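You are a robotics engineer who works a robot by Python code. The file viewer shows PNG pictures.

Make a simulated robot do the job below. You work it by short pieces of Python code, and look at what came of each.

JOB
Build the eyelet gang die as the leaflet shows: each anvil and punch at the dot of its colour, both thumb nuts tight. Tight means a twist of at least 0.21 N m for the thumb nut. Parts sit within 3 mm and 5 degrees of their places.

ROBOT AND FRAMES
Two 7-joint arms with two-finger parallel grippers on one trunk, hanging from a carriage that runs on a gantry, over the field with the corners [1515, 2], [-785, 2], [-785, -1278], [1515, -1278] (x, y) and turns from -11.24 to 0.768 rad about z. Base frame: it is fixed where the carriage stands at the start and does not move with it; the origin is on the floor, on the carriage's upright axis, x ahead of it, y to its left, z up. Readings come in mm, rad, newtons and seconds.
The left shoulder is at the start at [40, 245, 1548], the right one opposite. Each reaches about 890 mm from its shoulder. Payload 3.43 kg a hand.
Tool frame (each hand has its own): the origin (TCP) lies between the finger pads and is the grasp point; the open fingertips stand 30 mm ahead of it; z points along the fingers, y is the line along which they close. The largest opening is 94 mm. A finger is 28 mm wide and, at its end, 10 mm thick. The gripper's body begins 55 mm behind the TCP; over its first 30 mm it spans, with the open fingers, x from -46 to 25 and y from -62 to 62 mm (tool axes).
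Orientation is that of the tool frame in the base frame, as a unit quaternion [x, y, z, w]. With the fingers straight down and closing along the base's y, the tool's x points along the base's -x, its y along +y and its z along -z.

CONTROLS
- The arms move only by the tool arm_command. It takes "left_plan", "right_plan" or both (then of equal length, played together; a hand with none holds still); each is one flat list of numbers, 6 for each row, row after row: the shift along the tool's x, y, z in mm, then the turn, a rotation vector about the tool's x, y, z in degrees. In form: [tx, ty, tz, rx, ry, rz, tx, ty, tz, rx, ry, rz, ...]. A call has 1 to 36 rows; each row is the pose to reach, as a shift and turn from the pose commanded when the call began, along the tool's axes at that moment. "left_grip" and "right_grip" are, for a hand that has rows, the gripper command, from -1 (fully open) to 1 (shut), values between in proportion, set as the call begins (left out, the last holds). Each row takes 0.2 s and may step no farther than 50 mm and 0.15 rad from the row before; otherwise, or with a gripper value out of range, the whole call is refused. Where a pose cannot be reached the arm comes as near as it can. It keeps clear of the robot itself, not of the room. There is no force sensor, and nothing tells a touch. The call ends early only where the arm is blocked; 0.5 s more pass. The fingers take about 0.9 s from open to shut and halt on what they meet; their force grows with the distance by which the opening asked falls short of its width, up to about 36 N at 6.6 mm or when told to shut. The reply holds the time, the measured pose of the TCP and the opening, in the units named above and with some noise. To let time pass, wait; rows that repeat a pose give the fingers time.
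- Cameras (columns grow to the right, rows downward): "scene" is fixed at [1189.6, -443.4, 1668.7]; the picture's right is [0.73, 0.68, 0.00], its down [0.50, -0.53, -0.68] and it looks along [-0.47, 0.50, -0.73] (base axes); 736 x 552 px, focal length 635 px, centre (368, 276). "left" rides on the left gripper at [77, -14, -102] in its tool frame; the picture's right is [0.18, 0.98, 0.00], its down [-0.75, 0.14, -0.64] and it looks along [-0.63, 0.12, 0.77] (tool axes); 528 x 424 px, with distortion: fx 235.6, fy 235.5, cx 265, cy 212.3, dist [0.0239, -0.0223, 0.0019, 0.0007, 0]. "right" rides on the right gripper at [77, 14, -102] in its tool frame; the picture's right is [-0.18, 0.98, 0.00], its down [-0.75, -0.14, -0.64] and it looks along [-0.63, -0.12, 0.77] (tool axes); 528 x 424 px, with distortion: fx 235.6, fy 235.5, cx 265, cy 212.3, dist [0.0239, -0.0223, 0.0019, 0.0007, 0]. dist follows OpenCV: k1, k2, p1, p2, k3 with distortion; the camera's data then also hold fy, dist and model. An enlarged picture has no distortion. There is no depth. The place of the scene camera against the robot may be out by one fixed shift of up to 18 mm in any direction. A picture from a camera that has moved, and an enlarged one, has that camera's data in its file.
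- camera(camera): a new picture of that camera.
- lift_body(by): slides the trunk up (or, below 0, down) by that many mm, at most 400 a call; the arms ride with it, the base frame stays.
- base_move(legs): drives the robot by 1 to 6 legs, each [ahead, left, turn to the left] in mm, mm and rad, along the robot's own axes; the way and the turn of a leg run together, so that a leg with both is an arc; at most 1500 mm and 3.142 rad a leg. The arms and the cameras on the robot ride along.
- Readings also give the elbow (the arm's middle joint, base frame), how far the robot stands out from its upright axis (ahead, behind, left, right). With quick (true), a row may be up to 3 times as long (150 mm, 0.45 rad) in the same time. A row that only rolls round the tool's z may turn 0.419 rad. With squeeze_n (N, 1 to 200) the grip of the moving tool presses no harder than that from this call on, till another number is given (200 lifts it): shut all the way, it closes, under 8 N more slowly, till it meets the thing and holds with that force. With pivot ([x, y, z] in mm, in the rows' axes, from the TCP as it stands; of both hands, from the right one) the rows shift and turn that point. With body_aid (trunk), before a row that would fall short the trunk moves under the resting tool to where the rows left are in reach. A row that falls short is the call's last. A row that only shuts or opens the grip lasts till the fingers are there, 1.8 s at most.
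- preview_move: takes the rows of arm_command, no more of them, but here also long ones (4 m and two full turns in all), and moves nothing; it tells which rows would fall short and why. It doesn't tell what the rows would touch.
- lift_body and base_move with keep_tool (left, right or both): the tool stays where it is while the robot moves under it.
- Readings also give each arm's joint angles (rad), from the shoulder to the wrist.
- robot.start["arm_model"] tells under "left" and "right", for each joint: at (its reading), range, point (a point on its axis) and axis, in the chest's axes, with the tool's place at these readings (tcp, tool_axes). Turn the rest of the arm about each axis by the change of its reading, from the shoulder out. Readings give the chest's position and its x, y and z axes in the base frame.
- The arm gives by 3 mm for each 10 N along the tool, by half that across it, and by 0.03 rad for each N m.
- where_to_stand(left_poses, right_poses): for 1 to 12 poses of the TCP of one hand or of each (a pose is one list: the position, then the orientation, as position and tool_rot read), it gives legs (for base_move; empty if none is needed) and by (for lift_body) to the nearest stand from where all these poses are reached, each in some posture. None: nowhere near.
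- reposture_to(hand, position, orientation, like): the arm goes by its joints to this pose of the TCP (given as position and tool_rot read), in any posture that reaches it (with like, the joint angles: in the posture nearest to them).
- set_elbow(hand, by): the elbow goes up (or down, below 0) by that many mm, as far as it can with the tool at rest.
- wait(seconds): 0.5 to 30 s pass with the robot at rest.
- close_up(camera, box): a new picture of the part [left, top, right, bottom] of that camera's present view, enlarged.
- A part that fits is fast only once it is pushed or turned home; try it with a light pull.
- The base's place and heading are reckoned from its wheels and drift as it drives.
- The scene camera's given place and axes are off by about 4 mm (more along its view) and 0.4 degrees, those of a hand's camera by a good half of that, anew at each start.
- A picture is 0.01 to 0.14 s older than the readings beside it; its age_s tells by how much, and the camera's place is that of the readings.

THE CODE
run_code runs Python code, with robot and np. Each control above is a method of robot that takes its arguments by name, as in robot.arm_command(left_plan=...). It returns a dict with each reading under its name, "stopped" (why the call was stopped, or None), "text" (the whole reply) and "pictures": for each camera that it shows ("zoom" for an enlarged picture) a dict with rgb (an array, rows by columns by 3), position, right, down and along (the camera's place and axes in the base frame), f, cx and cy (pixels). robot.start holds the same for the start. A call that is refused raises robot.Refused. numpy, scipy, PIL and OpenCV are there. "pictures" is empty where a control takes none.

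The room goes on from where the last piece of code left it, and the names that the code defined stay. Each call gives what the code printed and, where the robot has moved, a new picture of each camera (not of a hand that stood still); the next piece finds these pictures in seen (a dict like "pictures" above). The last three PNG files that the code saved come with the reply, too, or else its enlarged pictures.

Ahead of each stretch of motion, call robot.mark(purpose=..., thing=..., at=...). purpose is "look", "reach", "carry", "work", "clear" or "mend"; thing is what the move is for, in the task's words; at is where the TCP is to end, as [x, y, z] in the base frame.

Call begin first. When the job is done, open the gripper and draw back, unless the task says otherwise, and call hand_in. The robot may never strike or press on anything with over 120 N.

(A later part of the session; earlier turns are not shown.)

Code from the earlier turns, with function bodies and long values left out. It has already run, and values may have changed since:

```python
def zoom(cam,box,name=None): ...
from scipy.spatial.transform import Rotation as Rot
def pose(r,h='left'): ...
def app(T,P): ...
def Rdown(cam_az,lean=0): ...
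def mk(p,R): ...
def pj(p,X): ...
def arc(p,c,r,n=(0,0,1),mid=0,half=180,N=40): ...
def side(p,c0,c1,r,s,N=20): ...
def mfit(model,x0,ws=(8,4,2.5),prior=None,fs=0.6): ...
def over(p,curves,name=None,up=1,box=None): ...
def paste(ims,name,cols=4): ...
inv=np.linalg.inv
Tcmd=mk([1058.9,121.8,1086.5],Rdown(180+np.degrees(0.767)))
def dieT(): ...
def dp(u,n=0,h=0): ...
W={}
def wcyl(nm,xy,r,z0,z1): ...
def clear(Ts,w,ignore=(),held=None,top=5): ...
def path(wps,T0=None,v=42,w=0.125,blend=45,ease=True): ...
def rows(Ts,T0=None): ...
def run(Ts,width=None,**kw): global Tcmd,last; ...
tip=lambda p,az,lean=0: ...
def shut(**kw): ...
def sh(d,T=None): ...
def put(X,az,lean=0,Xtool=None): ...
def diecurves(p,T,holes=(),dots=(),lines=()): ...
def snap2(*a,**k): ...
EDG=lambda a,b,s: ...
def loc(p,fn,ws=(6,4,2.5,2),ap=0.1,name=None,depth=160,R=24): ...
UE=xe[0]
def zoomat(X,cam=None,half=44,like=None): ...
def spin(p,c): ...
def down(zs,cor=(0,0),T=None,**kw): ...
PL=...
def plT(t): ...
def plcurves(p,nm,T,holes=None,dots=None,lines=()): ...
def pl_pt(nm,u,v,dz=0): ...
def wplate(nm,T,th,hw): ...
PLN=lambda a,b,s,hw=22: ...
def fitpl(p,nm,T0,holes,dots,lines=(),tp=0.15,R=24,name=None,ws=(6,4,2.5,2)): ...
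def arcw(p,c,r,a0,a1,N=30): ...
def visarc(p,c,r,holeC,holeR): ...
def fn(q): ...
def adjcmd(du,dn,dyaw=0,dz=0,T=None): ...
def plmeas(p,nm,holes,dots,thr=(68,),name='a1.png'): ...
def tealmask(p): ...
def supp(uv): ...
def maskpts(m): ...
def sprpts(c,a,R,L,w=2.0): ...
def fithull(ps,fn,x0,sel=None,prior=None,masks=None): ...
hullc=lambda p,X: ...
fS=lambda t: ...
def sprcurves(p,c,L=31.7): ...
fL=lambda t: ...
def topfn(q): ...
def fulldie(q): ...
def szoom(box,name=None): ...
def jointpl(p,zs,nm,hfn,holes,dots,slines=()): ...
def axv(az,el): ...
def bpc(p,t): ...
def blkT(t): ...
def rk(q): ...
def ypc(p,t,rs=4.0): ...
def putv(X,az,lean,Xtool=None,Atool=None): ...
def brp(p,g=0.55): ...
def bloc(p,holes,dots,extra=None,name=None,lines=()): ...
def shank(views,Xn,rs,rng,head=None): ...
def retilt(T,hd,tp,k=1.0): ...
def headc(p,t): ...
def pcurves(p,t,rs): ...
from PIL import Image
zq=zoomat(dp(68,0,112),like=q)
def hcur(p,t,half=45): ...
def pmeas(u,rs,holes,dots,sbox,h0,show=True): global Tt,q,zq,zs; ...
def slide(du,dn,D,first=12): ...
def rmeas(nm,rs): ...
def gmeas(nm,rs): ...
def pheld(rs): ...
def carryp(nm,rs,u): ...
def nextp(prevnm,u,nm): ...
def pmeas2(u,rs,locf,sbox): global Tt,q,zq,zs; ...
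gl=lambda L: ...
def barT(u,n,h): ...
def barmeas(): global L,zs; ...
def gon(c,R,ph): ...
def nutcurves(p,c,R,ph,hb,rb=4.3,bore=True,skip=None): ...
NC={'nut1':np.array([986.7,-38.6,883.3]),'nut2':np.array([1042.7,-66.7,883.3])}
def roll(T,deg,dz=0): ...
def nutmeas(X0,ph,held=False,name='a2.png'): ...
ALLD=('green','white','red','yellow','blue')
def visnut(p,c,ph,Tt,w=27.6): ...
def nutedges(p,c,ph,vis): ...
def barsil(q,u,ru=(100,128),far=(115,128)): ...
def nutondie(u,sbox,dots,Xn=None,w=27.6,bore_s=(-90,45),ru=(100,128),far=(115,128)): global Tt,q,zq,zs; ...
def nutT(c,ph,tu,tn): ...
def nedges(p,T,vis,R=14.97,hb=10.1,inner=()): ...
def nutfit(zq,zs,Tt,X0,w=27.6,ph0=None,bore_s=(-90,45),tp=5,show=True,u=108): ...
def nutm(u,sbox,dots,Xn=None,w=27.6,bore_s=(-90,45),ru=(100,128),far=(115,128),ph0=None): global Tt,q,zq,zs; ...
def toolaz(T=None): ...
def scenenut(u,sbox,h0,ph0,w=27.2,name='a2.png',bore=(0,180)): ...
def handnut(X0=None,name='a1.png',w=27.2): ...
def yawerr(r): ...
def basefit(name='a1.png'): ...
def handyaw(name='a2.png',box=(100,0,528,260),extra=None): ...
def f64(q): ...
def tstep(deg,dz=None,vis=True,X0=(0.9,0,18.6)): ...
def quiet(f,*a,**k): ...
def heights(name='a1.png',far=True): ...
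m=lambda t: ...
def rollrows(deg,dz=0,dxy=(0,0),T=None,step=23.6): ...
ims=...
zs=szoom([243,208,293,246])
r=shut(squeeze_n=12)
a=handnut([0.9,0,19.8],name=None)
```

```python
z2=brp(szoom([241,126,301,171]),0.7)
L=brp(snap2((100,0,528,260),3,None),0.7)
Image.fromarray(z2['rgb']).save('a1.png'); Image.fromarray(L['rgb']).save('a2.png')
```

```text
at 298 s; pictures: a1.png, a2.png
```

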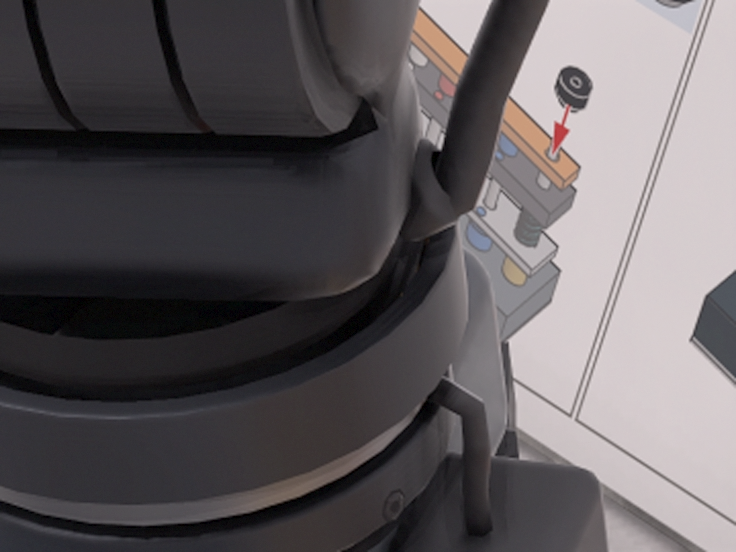

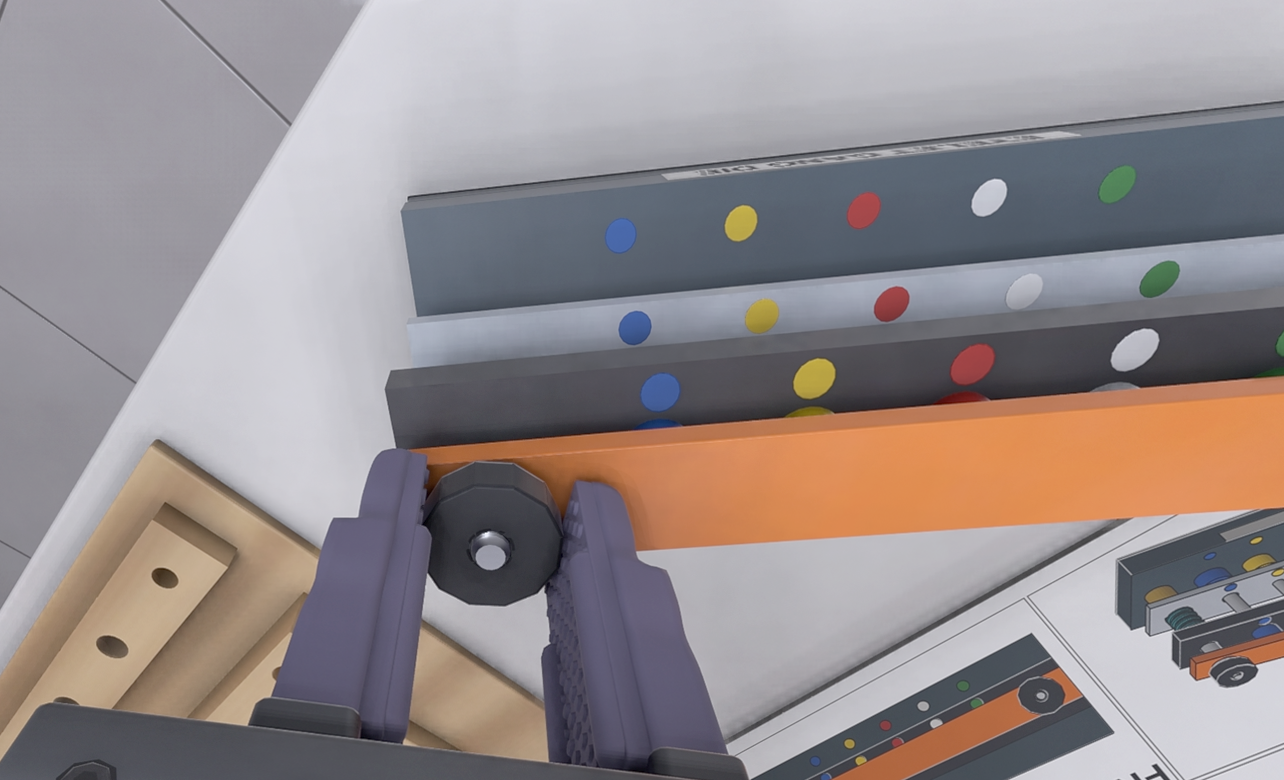

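```python
q,Tt=loc(L,lambda q:diecurves(q,dieT(),(),ALLD,())+plcurves(q,'black',PL['black']['T'],(),(-34,0,34,68)),depth=200,ws=(5,3,2),ap=0.5)
def barTT(t): return dieT()@mk([0,t[0],94+t[1]],Rot.from_rotvec([0,t[2]/216,t[3]/216]).as_matrix())
m=lambda t:plcurves(q,'orange',barTT(t),(),None,(((-60,-12.9,-8),(70,-12.9,-8)),((-60,-12.8,-0.15),(70,-12.8,-0.15)),((-40,12.9,0),(75,12.9,0))))
x,e=mfit(m,[0,0,0,0.],ws=(12,8,5,3,2));print(x,e,app(inv(dieT())@barTT(x),[[-108,0,0],[108,0,0]]));over(q,m(x),'a1.png')
p=robot.camera(camera='right')['pictures']['right'];Image.fromarray(p['rgb']).save('a2.png');print(p['position'],pj(p,dp(0,0,94)[None]))
```

```text
loc shift [-3  2] adj [ 0.32  0.19  0.43 -0.01 -0.05  0.72] res 0.15 tool-cmd [ 0.65 -0.21 -1.22] [-0.07 -0.43  0.77] tool-meas [ 0.85 -0.92 -0.6 ]
[-0.77  1.46  6.7   2.61] 0.14346310232305454 [[-107.94   -2.07   98.81]
 [ 107.94    0.54   92.11]]
[1346.  -184.8 1238.6] [[-662.22 1043.65]]
at 298 s; pictures: a1.png, a2.png
```

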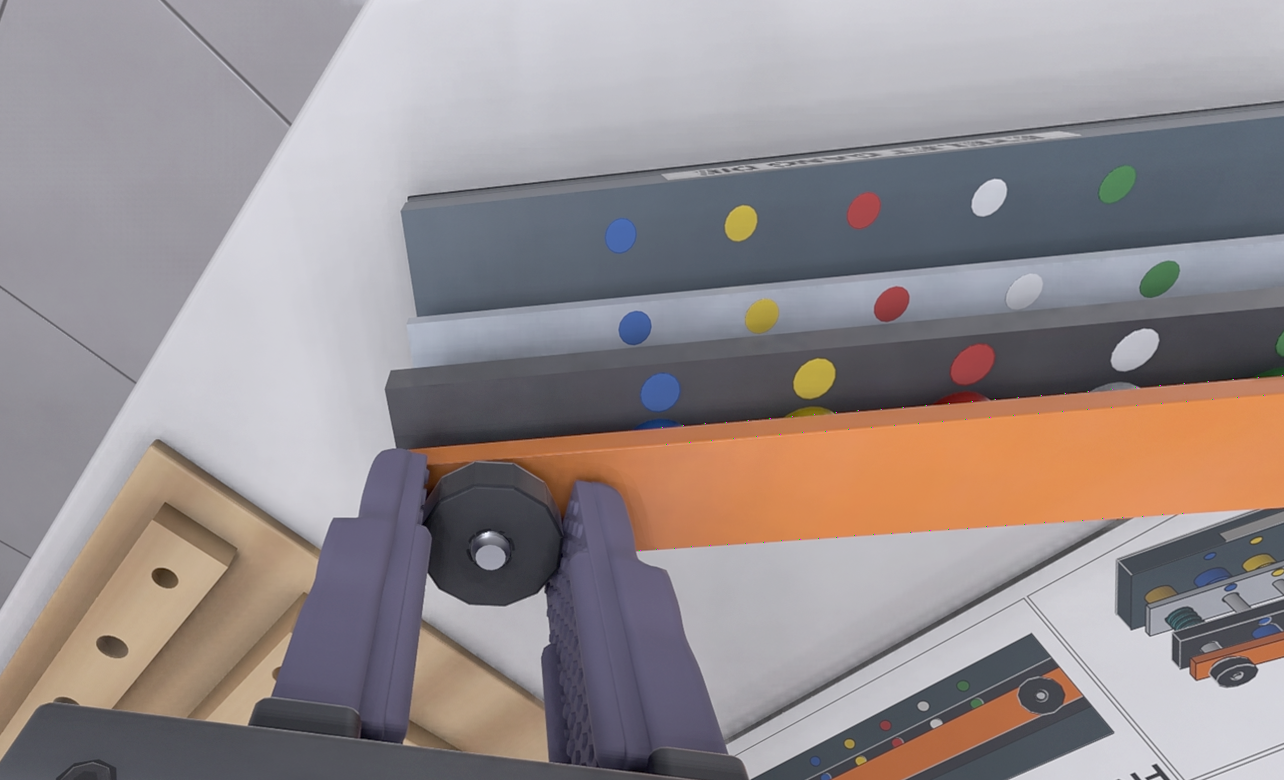

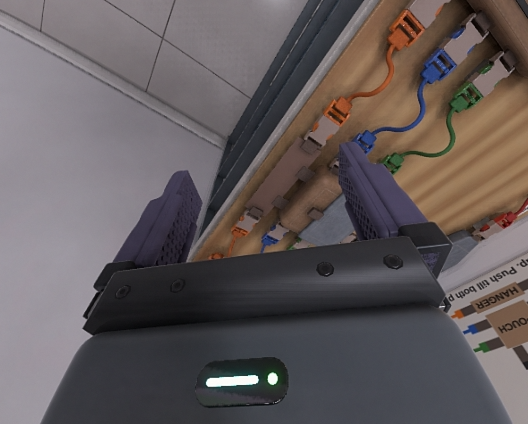

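```python
robot.mark(purpose='mend',thing='thumb nut',at=list(Tcmd[:3,3]+[0,0,0.6]))
r=run(rollrows(-78,-0.27)); heights(None,far=False)
r=run([Tcmd],width=39); r=run(rollrows(120,0)); r=shut(); a=handnut([1.1,0,19.3],name=None)
r=run(rollrows(-108,-0.38)); a=handnut([1.1,0,19.3],name=None); heights('a1.png',far=False)
L=brp(snap2((100,0,528,300),3,None),0.7);Image.fromarray(L['rgb']).save('a2.png');print(toolaz())
```

```text
n 4 t 299.3 pos [ 561.7   -2.7 1011.5] err [-0.6   0.81 -0.59] rot [ 0.19 -0.13 -0.12] w 28.8 q [-0.21  1.67 -1.26  1.99 -0.1  -0.32  2.78] chest 1550.7 None ["left joints allow a turn about the tool's z of: [5.76, -0.175]"]
bar near end dz, black plate near end dz, bar far hole dz [-0.36 -0.17]
n 1 t 300.0 pos [ 561.7   -2.6 1011.5] err [-0.6   0.91 -0.59] rot [ 0.19 -0.13 -0.12] w 39.2 q [-0.21  1.67 -1.26  1.99 -0.1  -0.32  2.78] chest 1550.6 None ["left joints allow a turn about the tool's z of: [5.76, -0.175]"]
n 6 t 301.6 pos [ 561.    -1.9 1011.1] err [-1.3   1.61 -0.99] rot [-0.36 -0.2  -0.05] w 39.2 q [-0.29  1.68 -1.19  1.99 -0.1  -0.31  0.69] chest 1550.7 None ["left joints allow a turn about the tool's z of: [3.665, -2.269]"]
n 1 t 303.0 pos [ 561.7   -3.4 1011.9] err [-0.6   0.11 -0.19] rot [0.01 0.11 0.06] w 29.2 q [-0.29  1.67 -1.19  1.99 -0.11 -0.32  0.69] chest 1550.7 None ["left joints allow a turn about the tool's z of: [3.665, -2.269]"]
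hand: nut in tool [ 0.64  0.02 19.18] rel. phase 7.65 res 0.14 post tip above nut top [2.63] 0.07
n 6 t 304.6 pos [ 561.7   -3.5 1012.2] err [-0.6   0.01 -0.27] rot [-0.16 -0.01 -0.12] w 29.1 q [-0.22  1.67 -1.25  1.99 -0.11 -0.31  2.57] chest 1550.6 None ["left joints allow a turn about the tool's z of: [5.585, -0.349]"]
hand: nut in tool [ 0.64  0.01 19.21] rel. phase 8.07 res 0.42 post tip above nut top [2.33] 0.11
bar near end dz, black plate near end dz, bar far hole dz [ 0.5  -0.15]
277.50000000000006
at 305 s; pictures: scene, left, a1.png, a2.png
```

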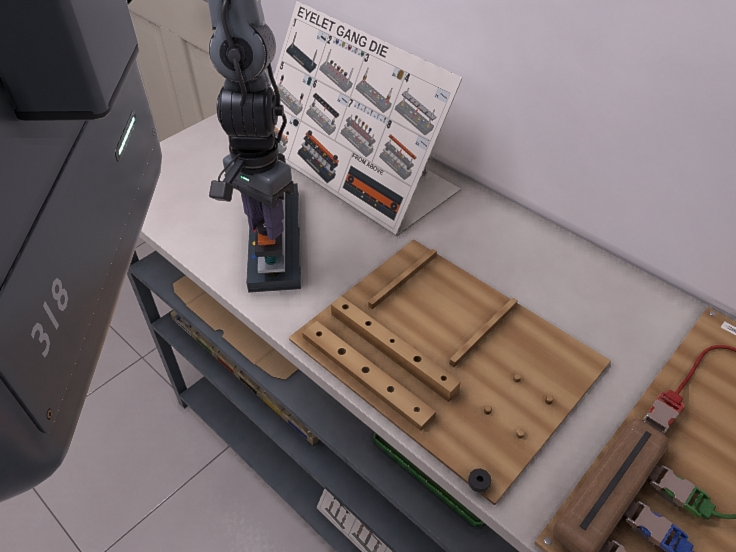

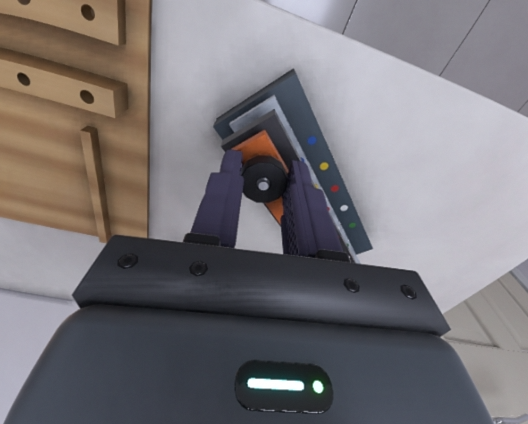

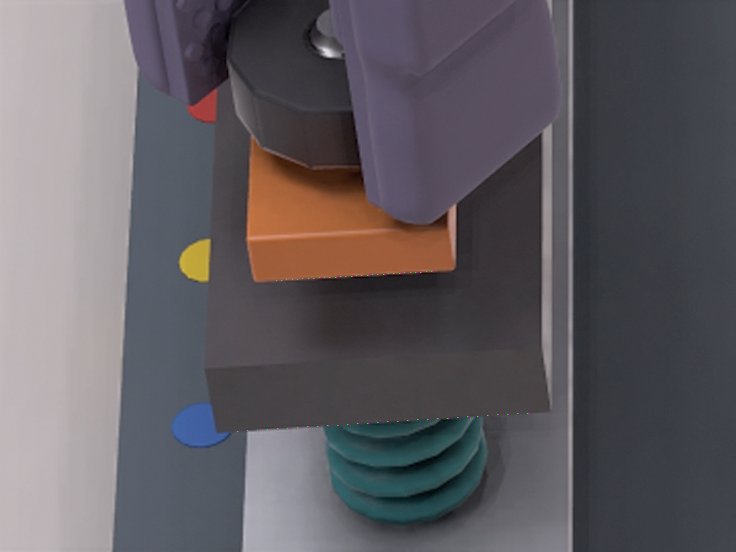

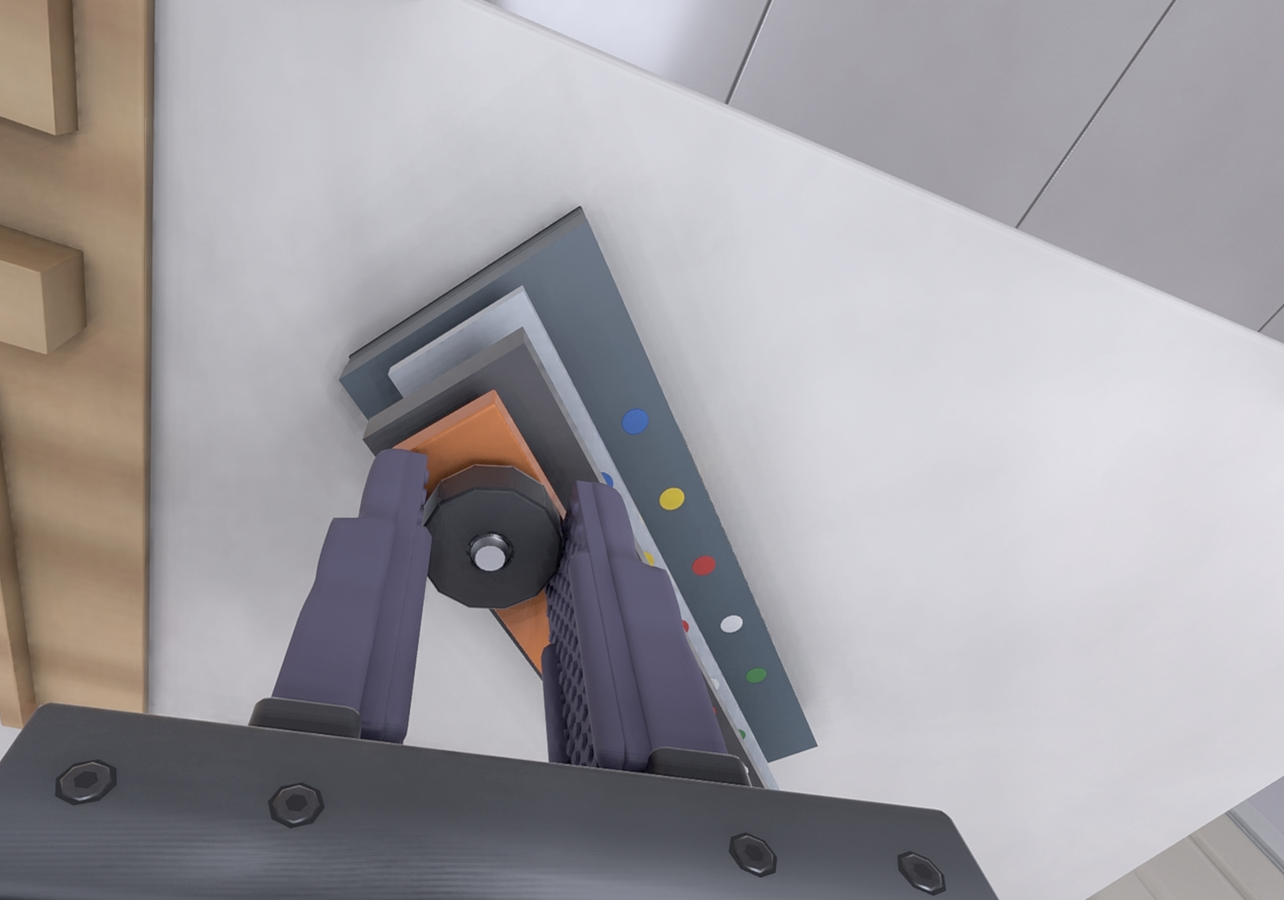

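```python
NEAR=Tcmd.copy()
wcyl('nutN',dp(108,0,0),15,882.6+98.6,882.6+108.6)
c2=NC['nut2']+[0,0.6,-0.8]
for az in (249.1,219.1):
    G=tip([c2[0],c2[1],871.0],az)
    P=path([sh([0,0,32]),sh([60,-8,36]),sh([0,0,65],G),sh([0,0,5.5],G)],blend=36,w=0.14)
    c=clear(P[1:],44,top=4);print(az,len(P),c);print(robot.preview_move(left_plan=rows(P+[G]))['text'])
```

```text
249.1 16 [(6.8, 'fing', 'nut2', 14), (9.0, 'fing', 'tray', 14), (17.0, 'fing', 'table', 14), (23.0, 'fing', 'neartip', 0)]
every row is in reach
219.1 16 [(6.6, 'fing', 'nut2', 14), (9.0, 'fing', 'tray', 14), (17.0, 'fing', 'table', 14), (23.0, 'fing', 'neartip', 0)]
every row is in reach
at 305 s; pictures: scene
```

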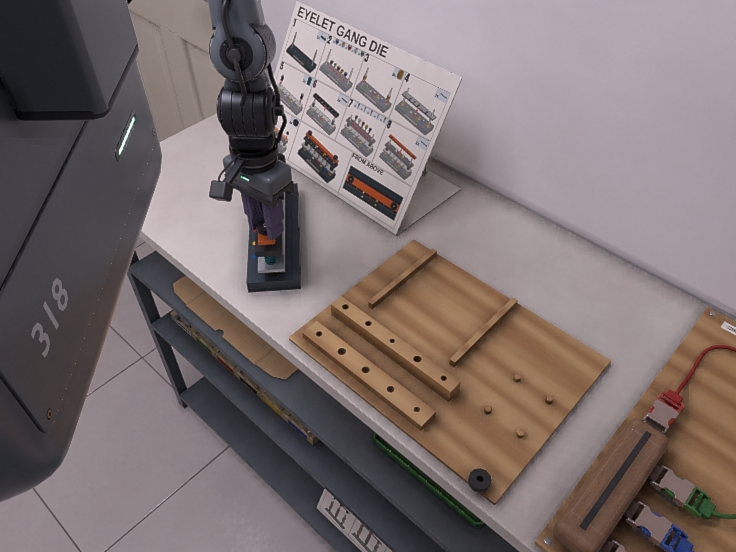

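```python
G=tip([c2[0],c2[1],871.0],249.1)
P=path([sh([0,0,32]),sh([60,-8,36]),sh([0,0,65],G),sh([0,0,5.5],G)],blend=36,w=0.14)
robot.mark(purpose='clear',thing='thumb nut',at=list(Tcmd[:3,3]+[0,0,32]))
r=run([Tcmd],width=44)
robot.mark(purpose='reach',thing='thumb nut',at=list(G[:3,3]))
r=run(P)
xt,x,Tt=nutmeas(c2,3.1)
heights('a3.png')
```

```text
n 1 t 305.4 pos [ 561.7   -3.4 1012.2] err [-0.6   0.11 -0.27] rot [-0.16 -0.01 -0.12] w 44.0 q [-0.22  1.67 -1.25  1.99 -0.11 -0.31  2.57] chest 1550.6 None ["left joints allow a turn about the tool's z of: [5.585, -0.349]"]
n 16 t 309.1 pos [1041.5  -67.1  905.6] err [-1.2 -1.  -0.9] rot [-0.16  0.03 -0.04] w 44.0 q [ 0.52  0.39 -1.17  1.24 -1.02 -0.81  2.41] chest 1551.1 None ["left joints allow a turn about the tool's z of: [6.283, -2.967]"]
nut [1043.23  -65.44  882.78    3.18] res 0.36 in tool [-0.41  0.   23.63] flat - closing 9.032630968063444 tool-cmd [ 0.37  0.31 -0.09]
bar near end dz, black plate near end dz, bar far hole dz [ 0.52 -0.13  0.2 ]
at 309 s; pictures: scene, left, a1.png, a2.png, a3.png
```

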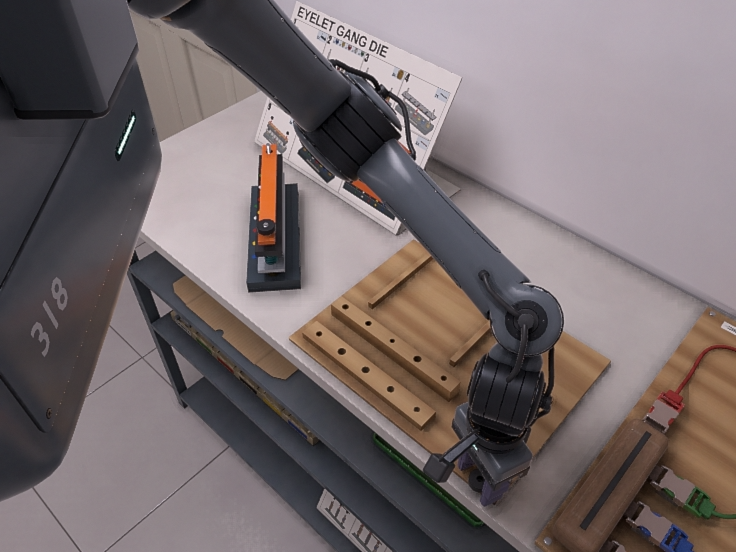

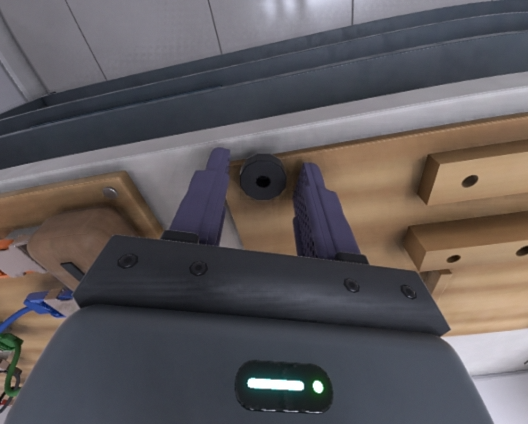

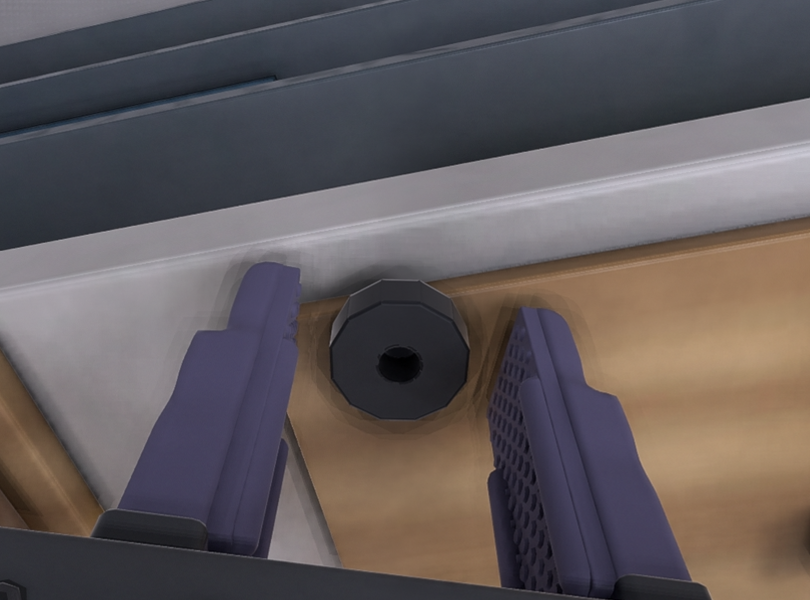

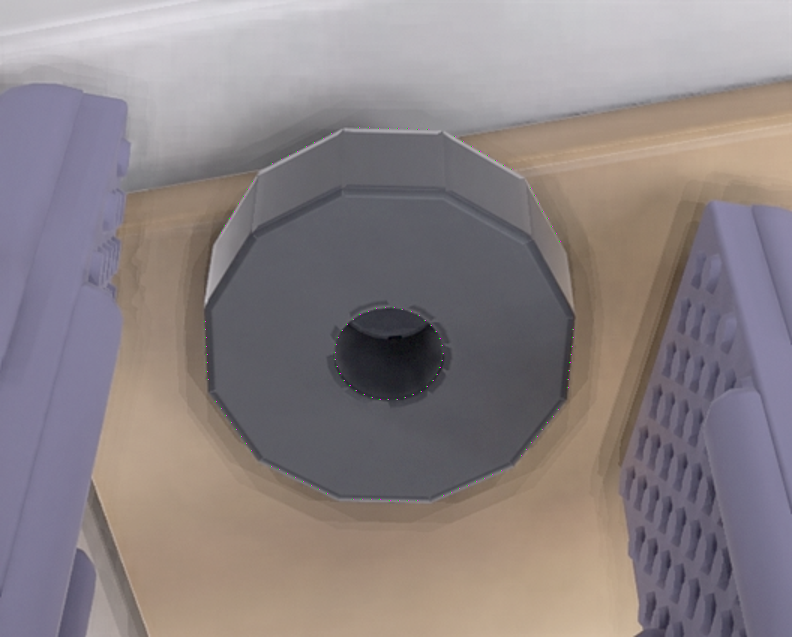

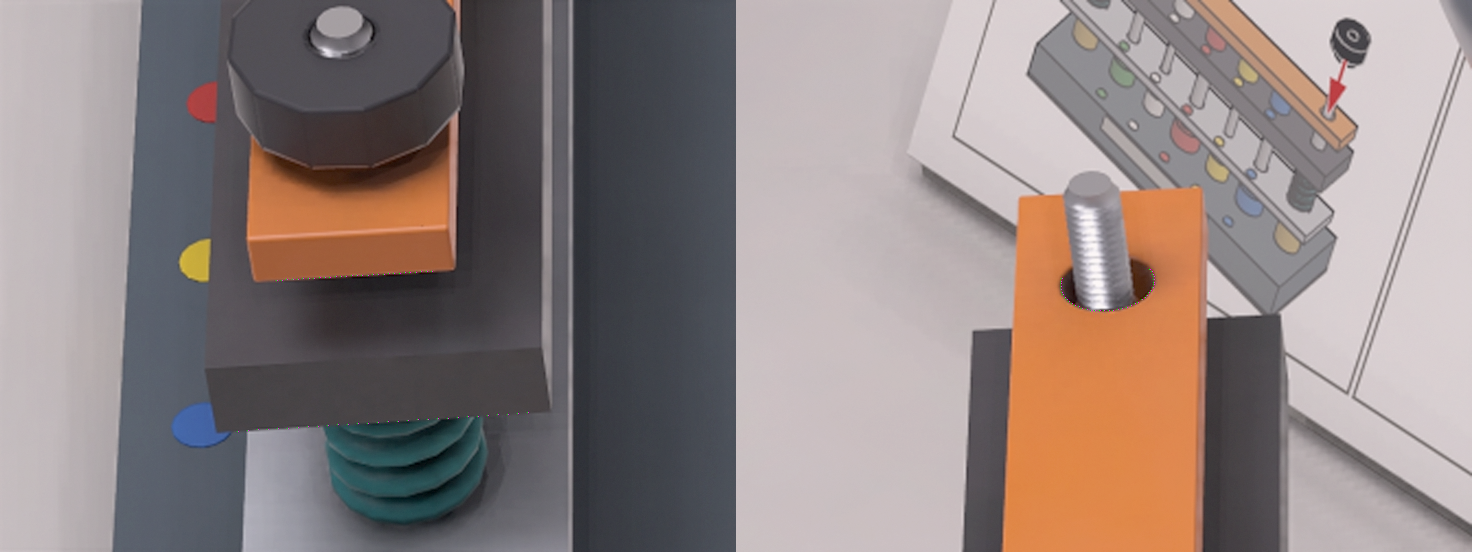

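```python
r=run([Tcmd@mk([-0.5,0,4.5],np.eye(3))]); r=shut(squeeze_n=26)
a=handnut([0.9,0,18.2],w=28.7); W.pop('nut2',None)
Xt=np.array([a[1][0]-0.9,0,a[1][2]]); A1=285
H=sh([-0.3,0.7,0],put(dp(-108,0.05,133),A1))
hn=np.array([[r_*np.cos(a_),r_*np.sin(a_),Xt[2]+z] for a_ in np.linspace(0,6.28,13) for r_,z in ((15,0),(15,10),(10,15),(0,15))])
mid1=mk(Tcmd[:3,3]+[-12,3,70],Rdown(251,0)); mid2=sh([0,0,30],H); mid3=mk([640,75,1062],Rdown(275,0))
P=path([sh([0,0,14]),mid1,mid3,mid2,H],blend=30,w=0.14)
print(len(P),clear(P[1:],28,held=hn,top=6));print(robot.preview_move(left_plan=rows(P))['text'])
print(np.round([np.r_[T[:3,3],toolaz(T)] for T in P],1))
```

```text
n 1 t 309.6 pos [1041.8  -65.6  901.2] err [-1.08  0.03 -0.8 ] rot [-0.16  0.03  0.12] w 44.0 q [ 0.52  0.39 -1.18  1.23 -1.   -0.8   2.4 ] chest 1551.1 None ["left joints allow a turn about the tool's z of: [6.283, -2.793]"]
n 1 t 312.0 pos [1041.9  -65.7  900.9] err [-0.98 -0.07 -1.1 ] rot [-0.16  0.03  0.12] w 28.5 q [ 0.52  0.38 -1.18  1.22 -1.   -0.8   2.4 ] chest 1551.1 None ["left joints allow a turn about the tool's z of: [6.283, -2.793]"]
hand: nut in tool [-0.08  0.14 19.86] rel. phase 9.16 res 0.37 post tip above nut top [2.75] 0.92
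20 [(7.0, 'held', 'fartip', 18), (15.5, 'fing', 'fartip', 18), (24.0, 'held', 'orange', 18), (26.0, 'held', 'farpost', 18), (28.9, 'fing', 'orange', 18), (31.9, 'fing', 'farpost', 18)]
every row is in reach
[[1041.5  -65.3  922.5  249.3]
 [1030.3  -62.2  961.9  250.8]
 [ 996.5  -50.5  979.9  253.1]
 [ 958.5  -37.1  988.7  255.4]
 [ 920.4  -23.7  997.4  257.8]
 [ 882.4  -10.3 1006.2  260.1]
 [ 844.3    3.1 1015.   262.5]
 [ 806.3   16.5 1023.7  264.8]
 [ 768.2   29.8 1032.5  267.1]
 [ 730.2   43.2 1041.2  269.5]
 [ 692.1   56.6 1050.   271.8]
 [ 654.    69.9 1058.4  274.1]
 [ 614.7   81.8 1062.3  276.1]
 [ 574.8   92.6 1062.9  277.7]
 [ 535.   103.4 1063.5  279.4]
 [ 495.2  114.2 1064.1  281.1]
 [ 455.3  125.  1064.7  282.7]
 [ 415.5  135.8 1065.3  284.4]
 [ 401.6  139.6 1047.8  285. ]
 [ 401.6  139.6 1035.5  285. ]]
at 312 s; pictures: scene, left, a1.png
```

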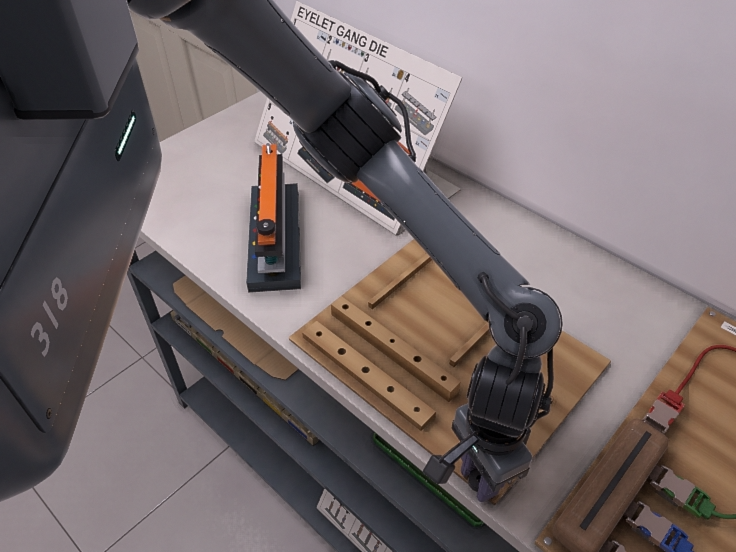

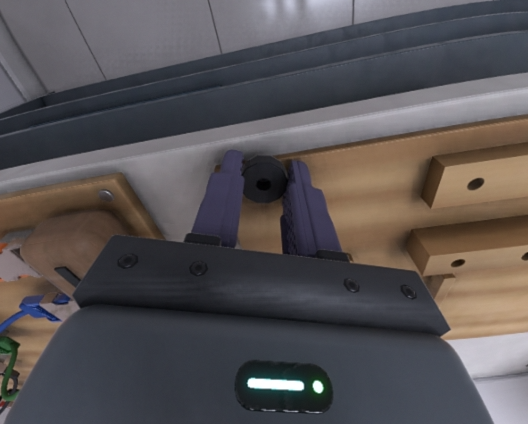

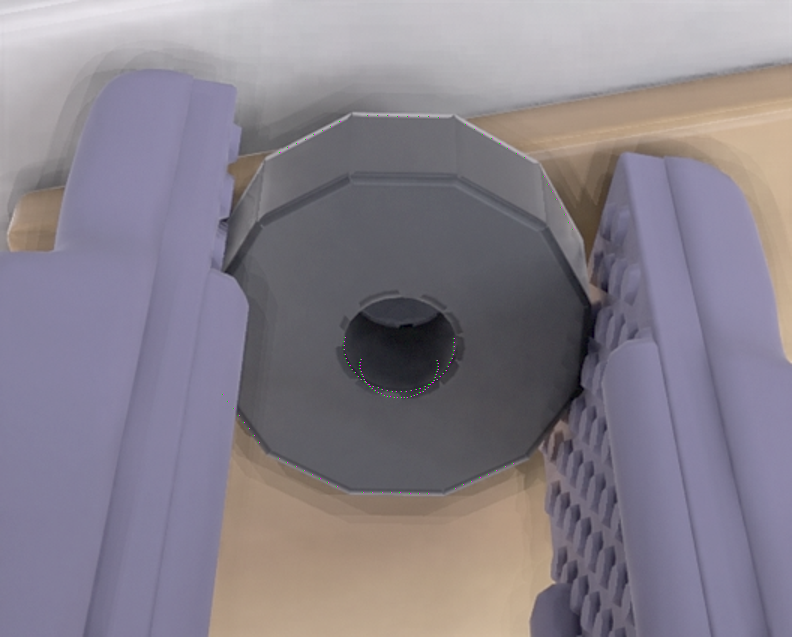

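```python
Xt=np.array([0,0,18.3])
H=sh([-0.3,0.8,0],put(dp(-108,0.05,133),A1)); mid2=sh([0,0,30],H)
P=path([sh([0,0,14]),mid1,mid3,mid2,H],blend=30,w=0.14)
robot.mark(purpose='carry',thing='thumb nut',at=list(H[:3,3]+[0,0,-20]))
r=run(P)
L66=snap2((100,0,528,270),3,None);Image.fromarray(brp(L66,0.7)['rgb']).save('a1.png')
zs=szoom([238,112,298,157]);Image.fromarray(brp(zs,0.7)['rgb']).save('a2.png')
```

```text
n 20 t 316.5 pos [ 402.1  141.9 1035.4] err [0.78 1.28 1.5 ] rot [-0.02  0.16 -0.3 ] w 28.5 q [-0.17  1.7  -1.36  1.42 -0.04  0.28  2.65] chest 1550.3 None ["left joints allow a turn about the tool's z of: [5.76, -0.349]"]
at 316 s; pictures: scene, left, a1.png, a2.png
```

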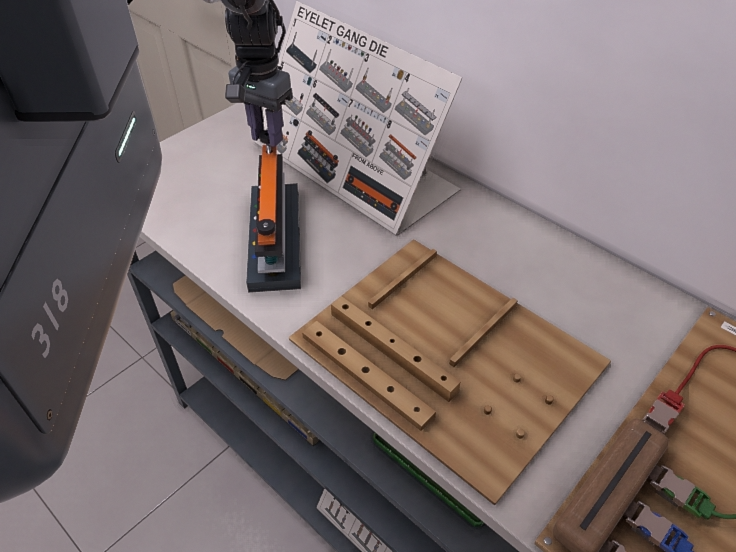

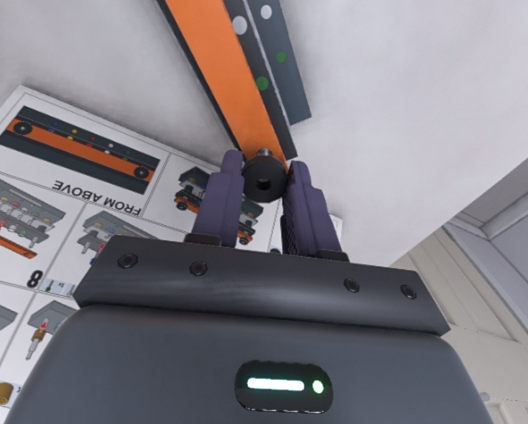

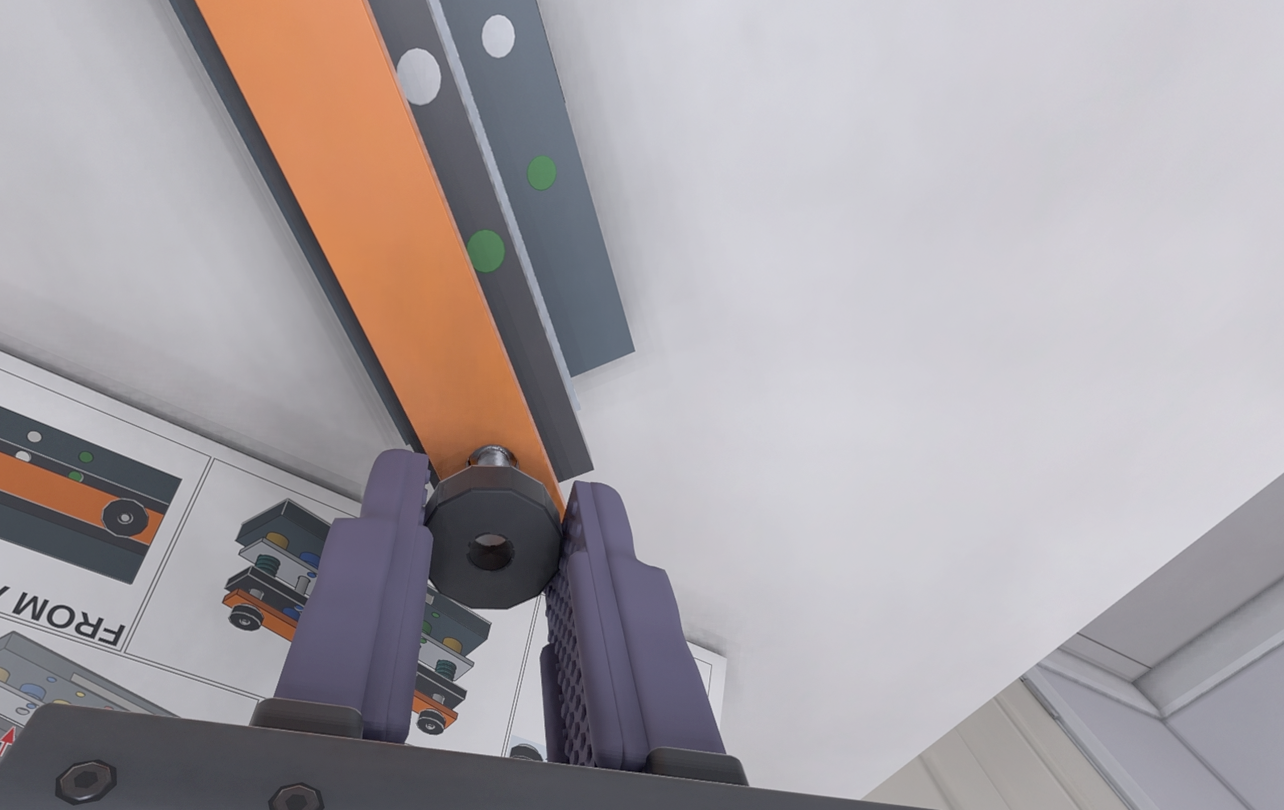

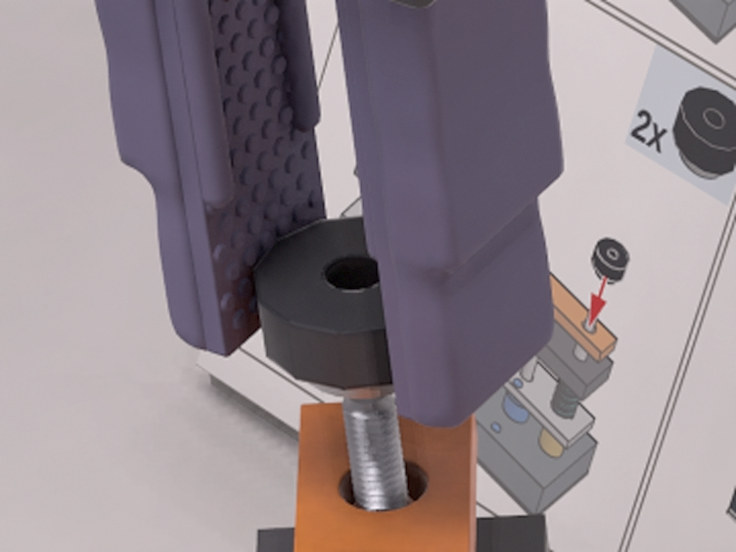

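```python
PL['orange']['T']=dieT()@mk([-0.4,0.09,93.8],Rot.from_rotvec([0,0,-0.96/216]).as_matrix())
def nutF(sbox,ph0=None,Xn=(0.9,0,18.3)):
    global q,Tt,zs,zq
    L=brp(snap2((60,0,420,260),3,None),0.7); zs=brp(szoom(sbox),0.6)
    fn=lambda q:(diecurves(q,dieT(),(),('green','white'),[((-UE,-43,0),(-UE,-30,0)),EDG(-130,-80,-1)])
        +[(q,arc(q,app(PL['black']['T'],[u,-15.4,0.23])[0],4.45,(0,0,1))) for u in (-68,-34)]
        +plcurves(q,'orange',PL['orange']['T'],(),None,(PLN(-95,-35,1,12.95),)))
    q,Tt=loc(L,fn,depth=200,ws=(5,3,2),name='a3.png')
    X0=app(Tt,Xn)[0]; zq=brp(zoomat(X0-[0,0,6],like=q,half=50),0.6)
    ph=toolaz(Tt)-105+9 if ph0 is None else ph0
    T=nutfit(zq,zs,Tt,X0,28.5,ph,(-90,70),tp=0.7)
    ex=[(zq,side(zq,dp(-108,0.05,92),dp(-108,0.05,100),3.93,s)) for s in (1,-1)]+[(zq,arc(zq,app(PL['orange']['T'],[-108,0,0])[0],6.5,mid=0,half=90))]
    over(zq,ex,'a1.png',up=1.5)
    return T
NR=14.9
Tn=nutF([238,112,298,157])
```

```text
loc shift [-2  4] adj [-1.03 -0.32 -0.77 -0.14 -0.21  0.  ] res 0.1 tool-cmd [ 0.34  0.39 -0.16] [-0.21 -0.05 -0.13] tool-meas [-0.44 -0.88 -1.66]
top [-108.76    0.54  131.38] bottom [-108.93    0.57  115.38] lean u,n [ 0.6  -0.09] phase 0.3 R,h [15.    9.99] in tool [ 0.17  0.34 19.76] res 0.24
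at 316 s; pictures: a3.png, a2.png, a1.png
```

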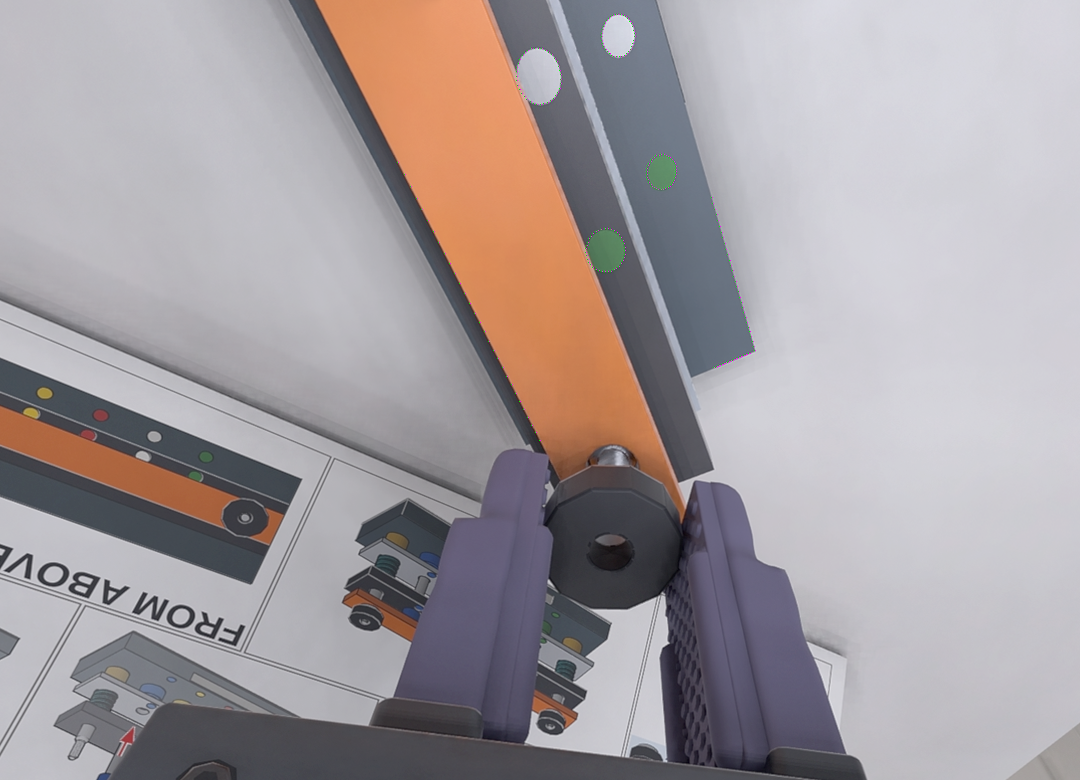

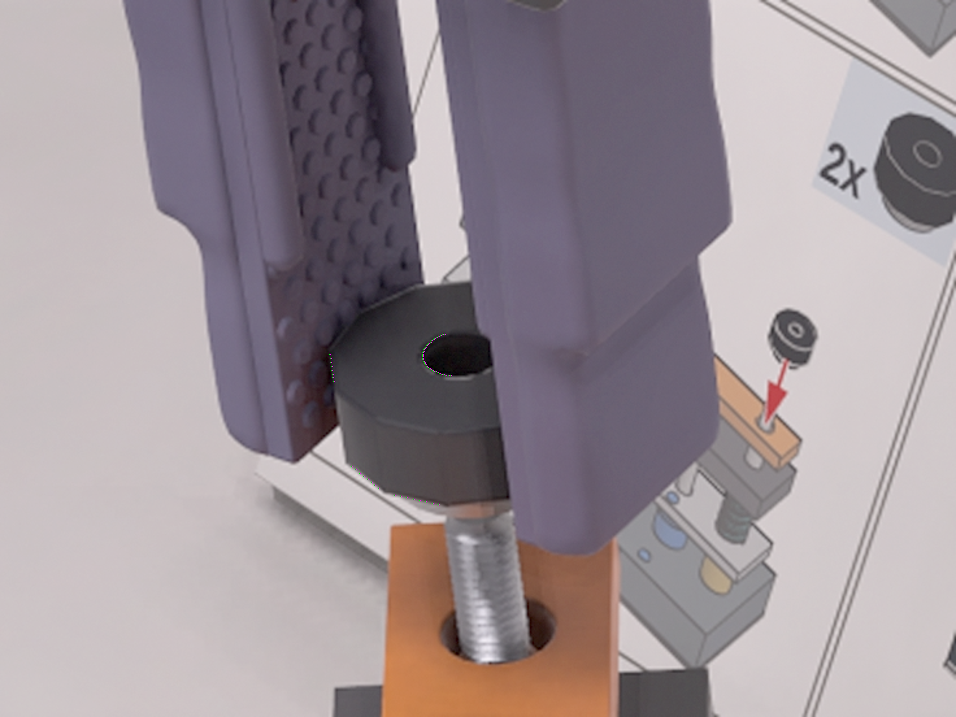

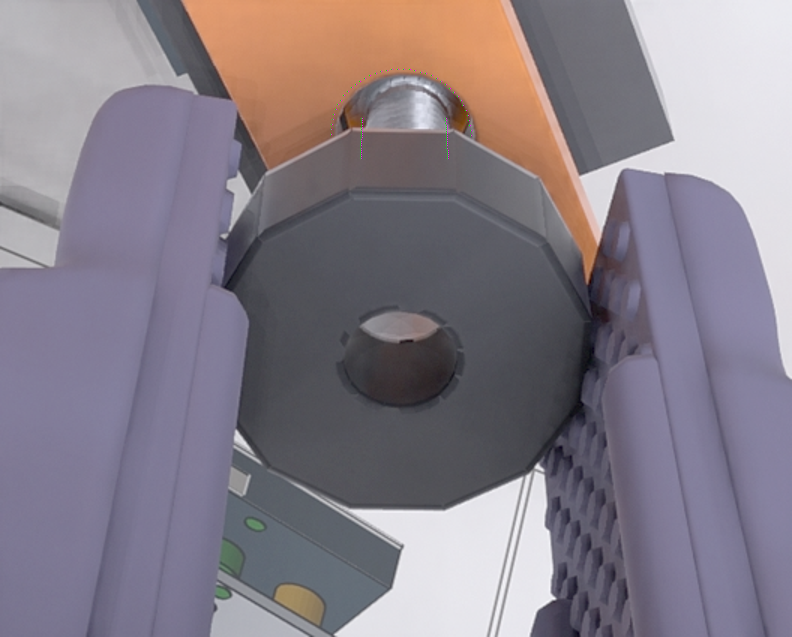

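```python
T1=adjcmd(0.35,-0.15)
r=run([sh([0,0,-z],T1) for z in (2.5,6,9)])
ez=pose(r)[2,3]-Tcmd[2,3]
Tn=nutF([238,116,298,161])
```

```text
n 3 t 317.4 pos [ 401.8  141.5 1025.6] err [0.32 1.22 0.7 ] rot [-0.02  0.16 -0.3 ] w 28.5 q [-0.17  1.67 -1.36  1.39 -0.05  0.28  2.64] chest 1550.3 None ["left joints allow a turn about the tool's z of: [5.76, -0.349]"]
loc shift [-6  6] adj [-1.87 -0.97  0.28 -0.22 -0.28  0.07] res 0.14 tool-cmd [ 0.27  0.26 -0.12] [-0.23  0.   -0.15] tool-meas [-0.04 -0.96 -0.82]
top [-107.9     0.24  122.96] bottom [-108.08    0.2   106.97] lean u,n [0.64 0.13] phase 0.4 R,h [15.03  9.99] in tool [ 0.56  0.08 19.22] res 0.15
at 317 s; pictures: scene, left, a3.png, a2.png, a1.png
```

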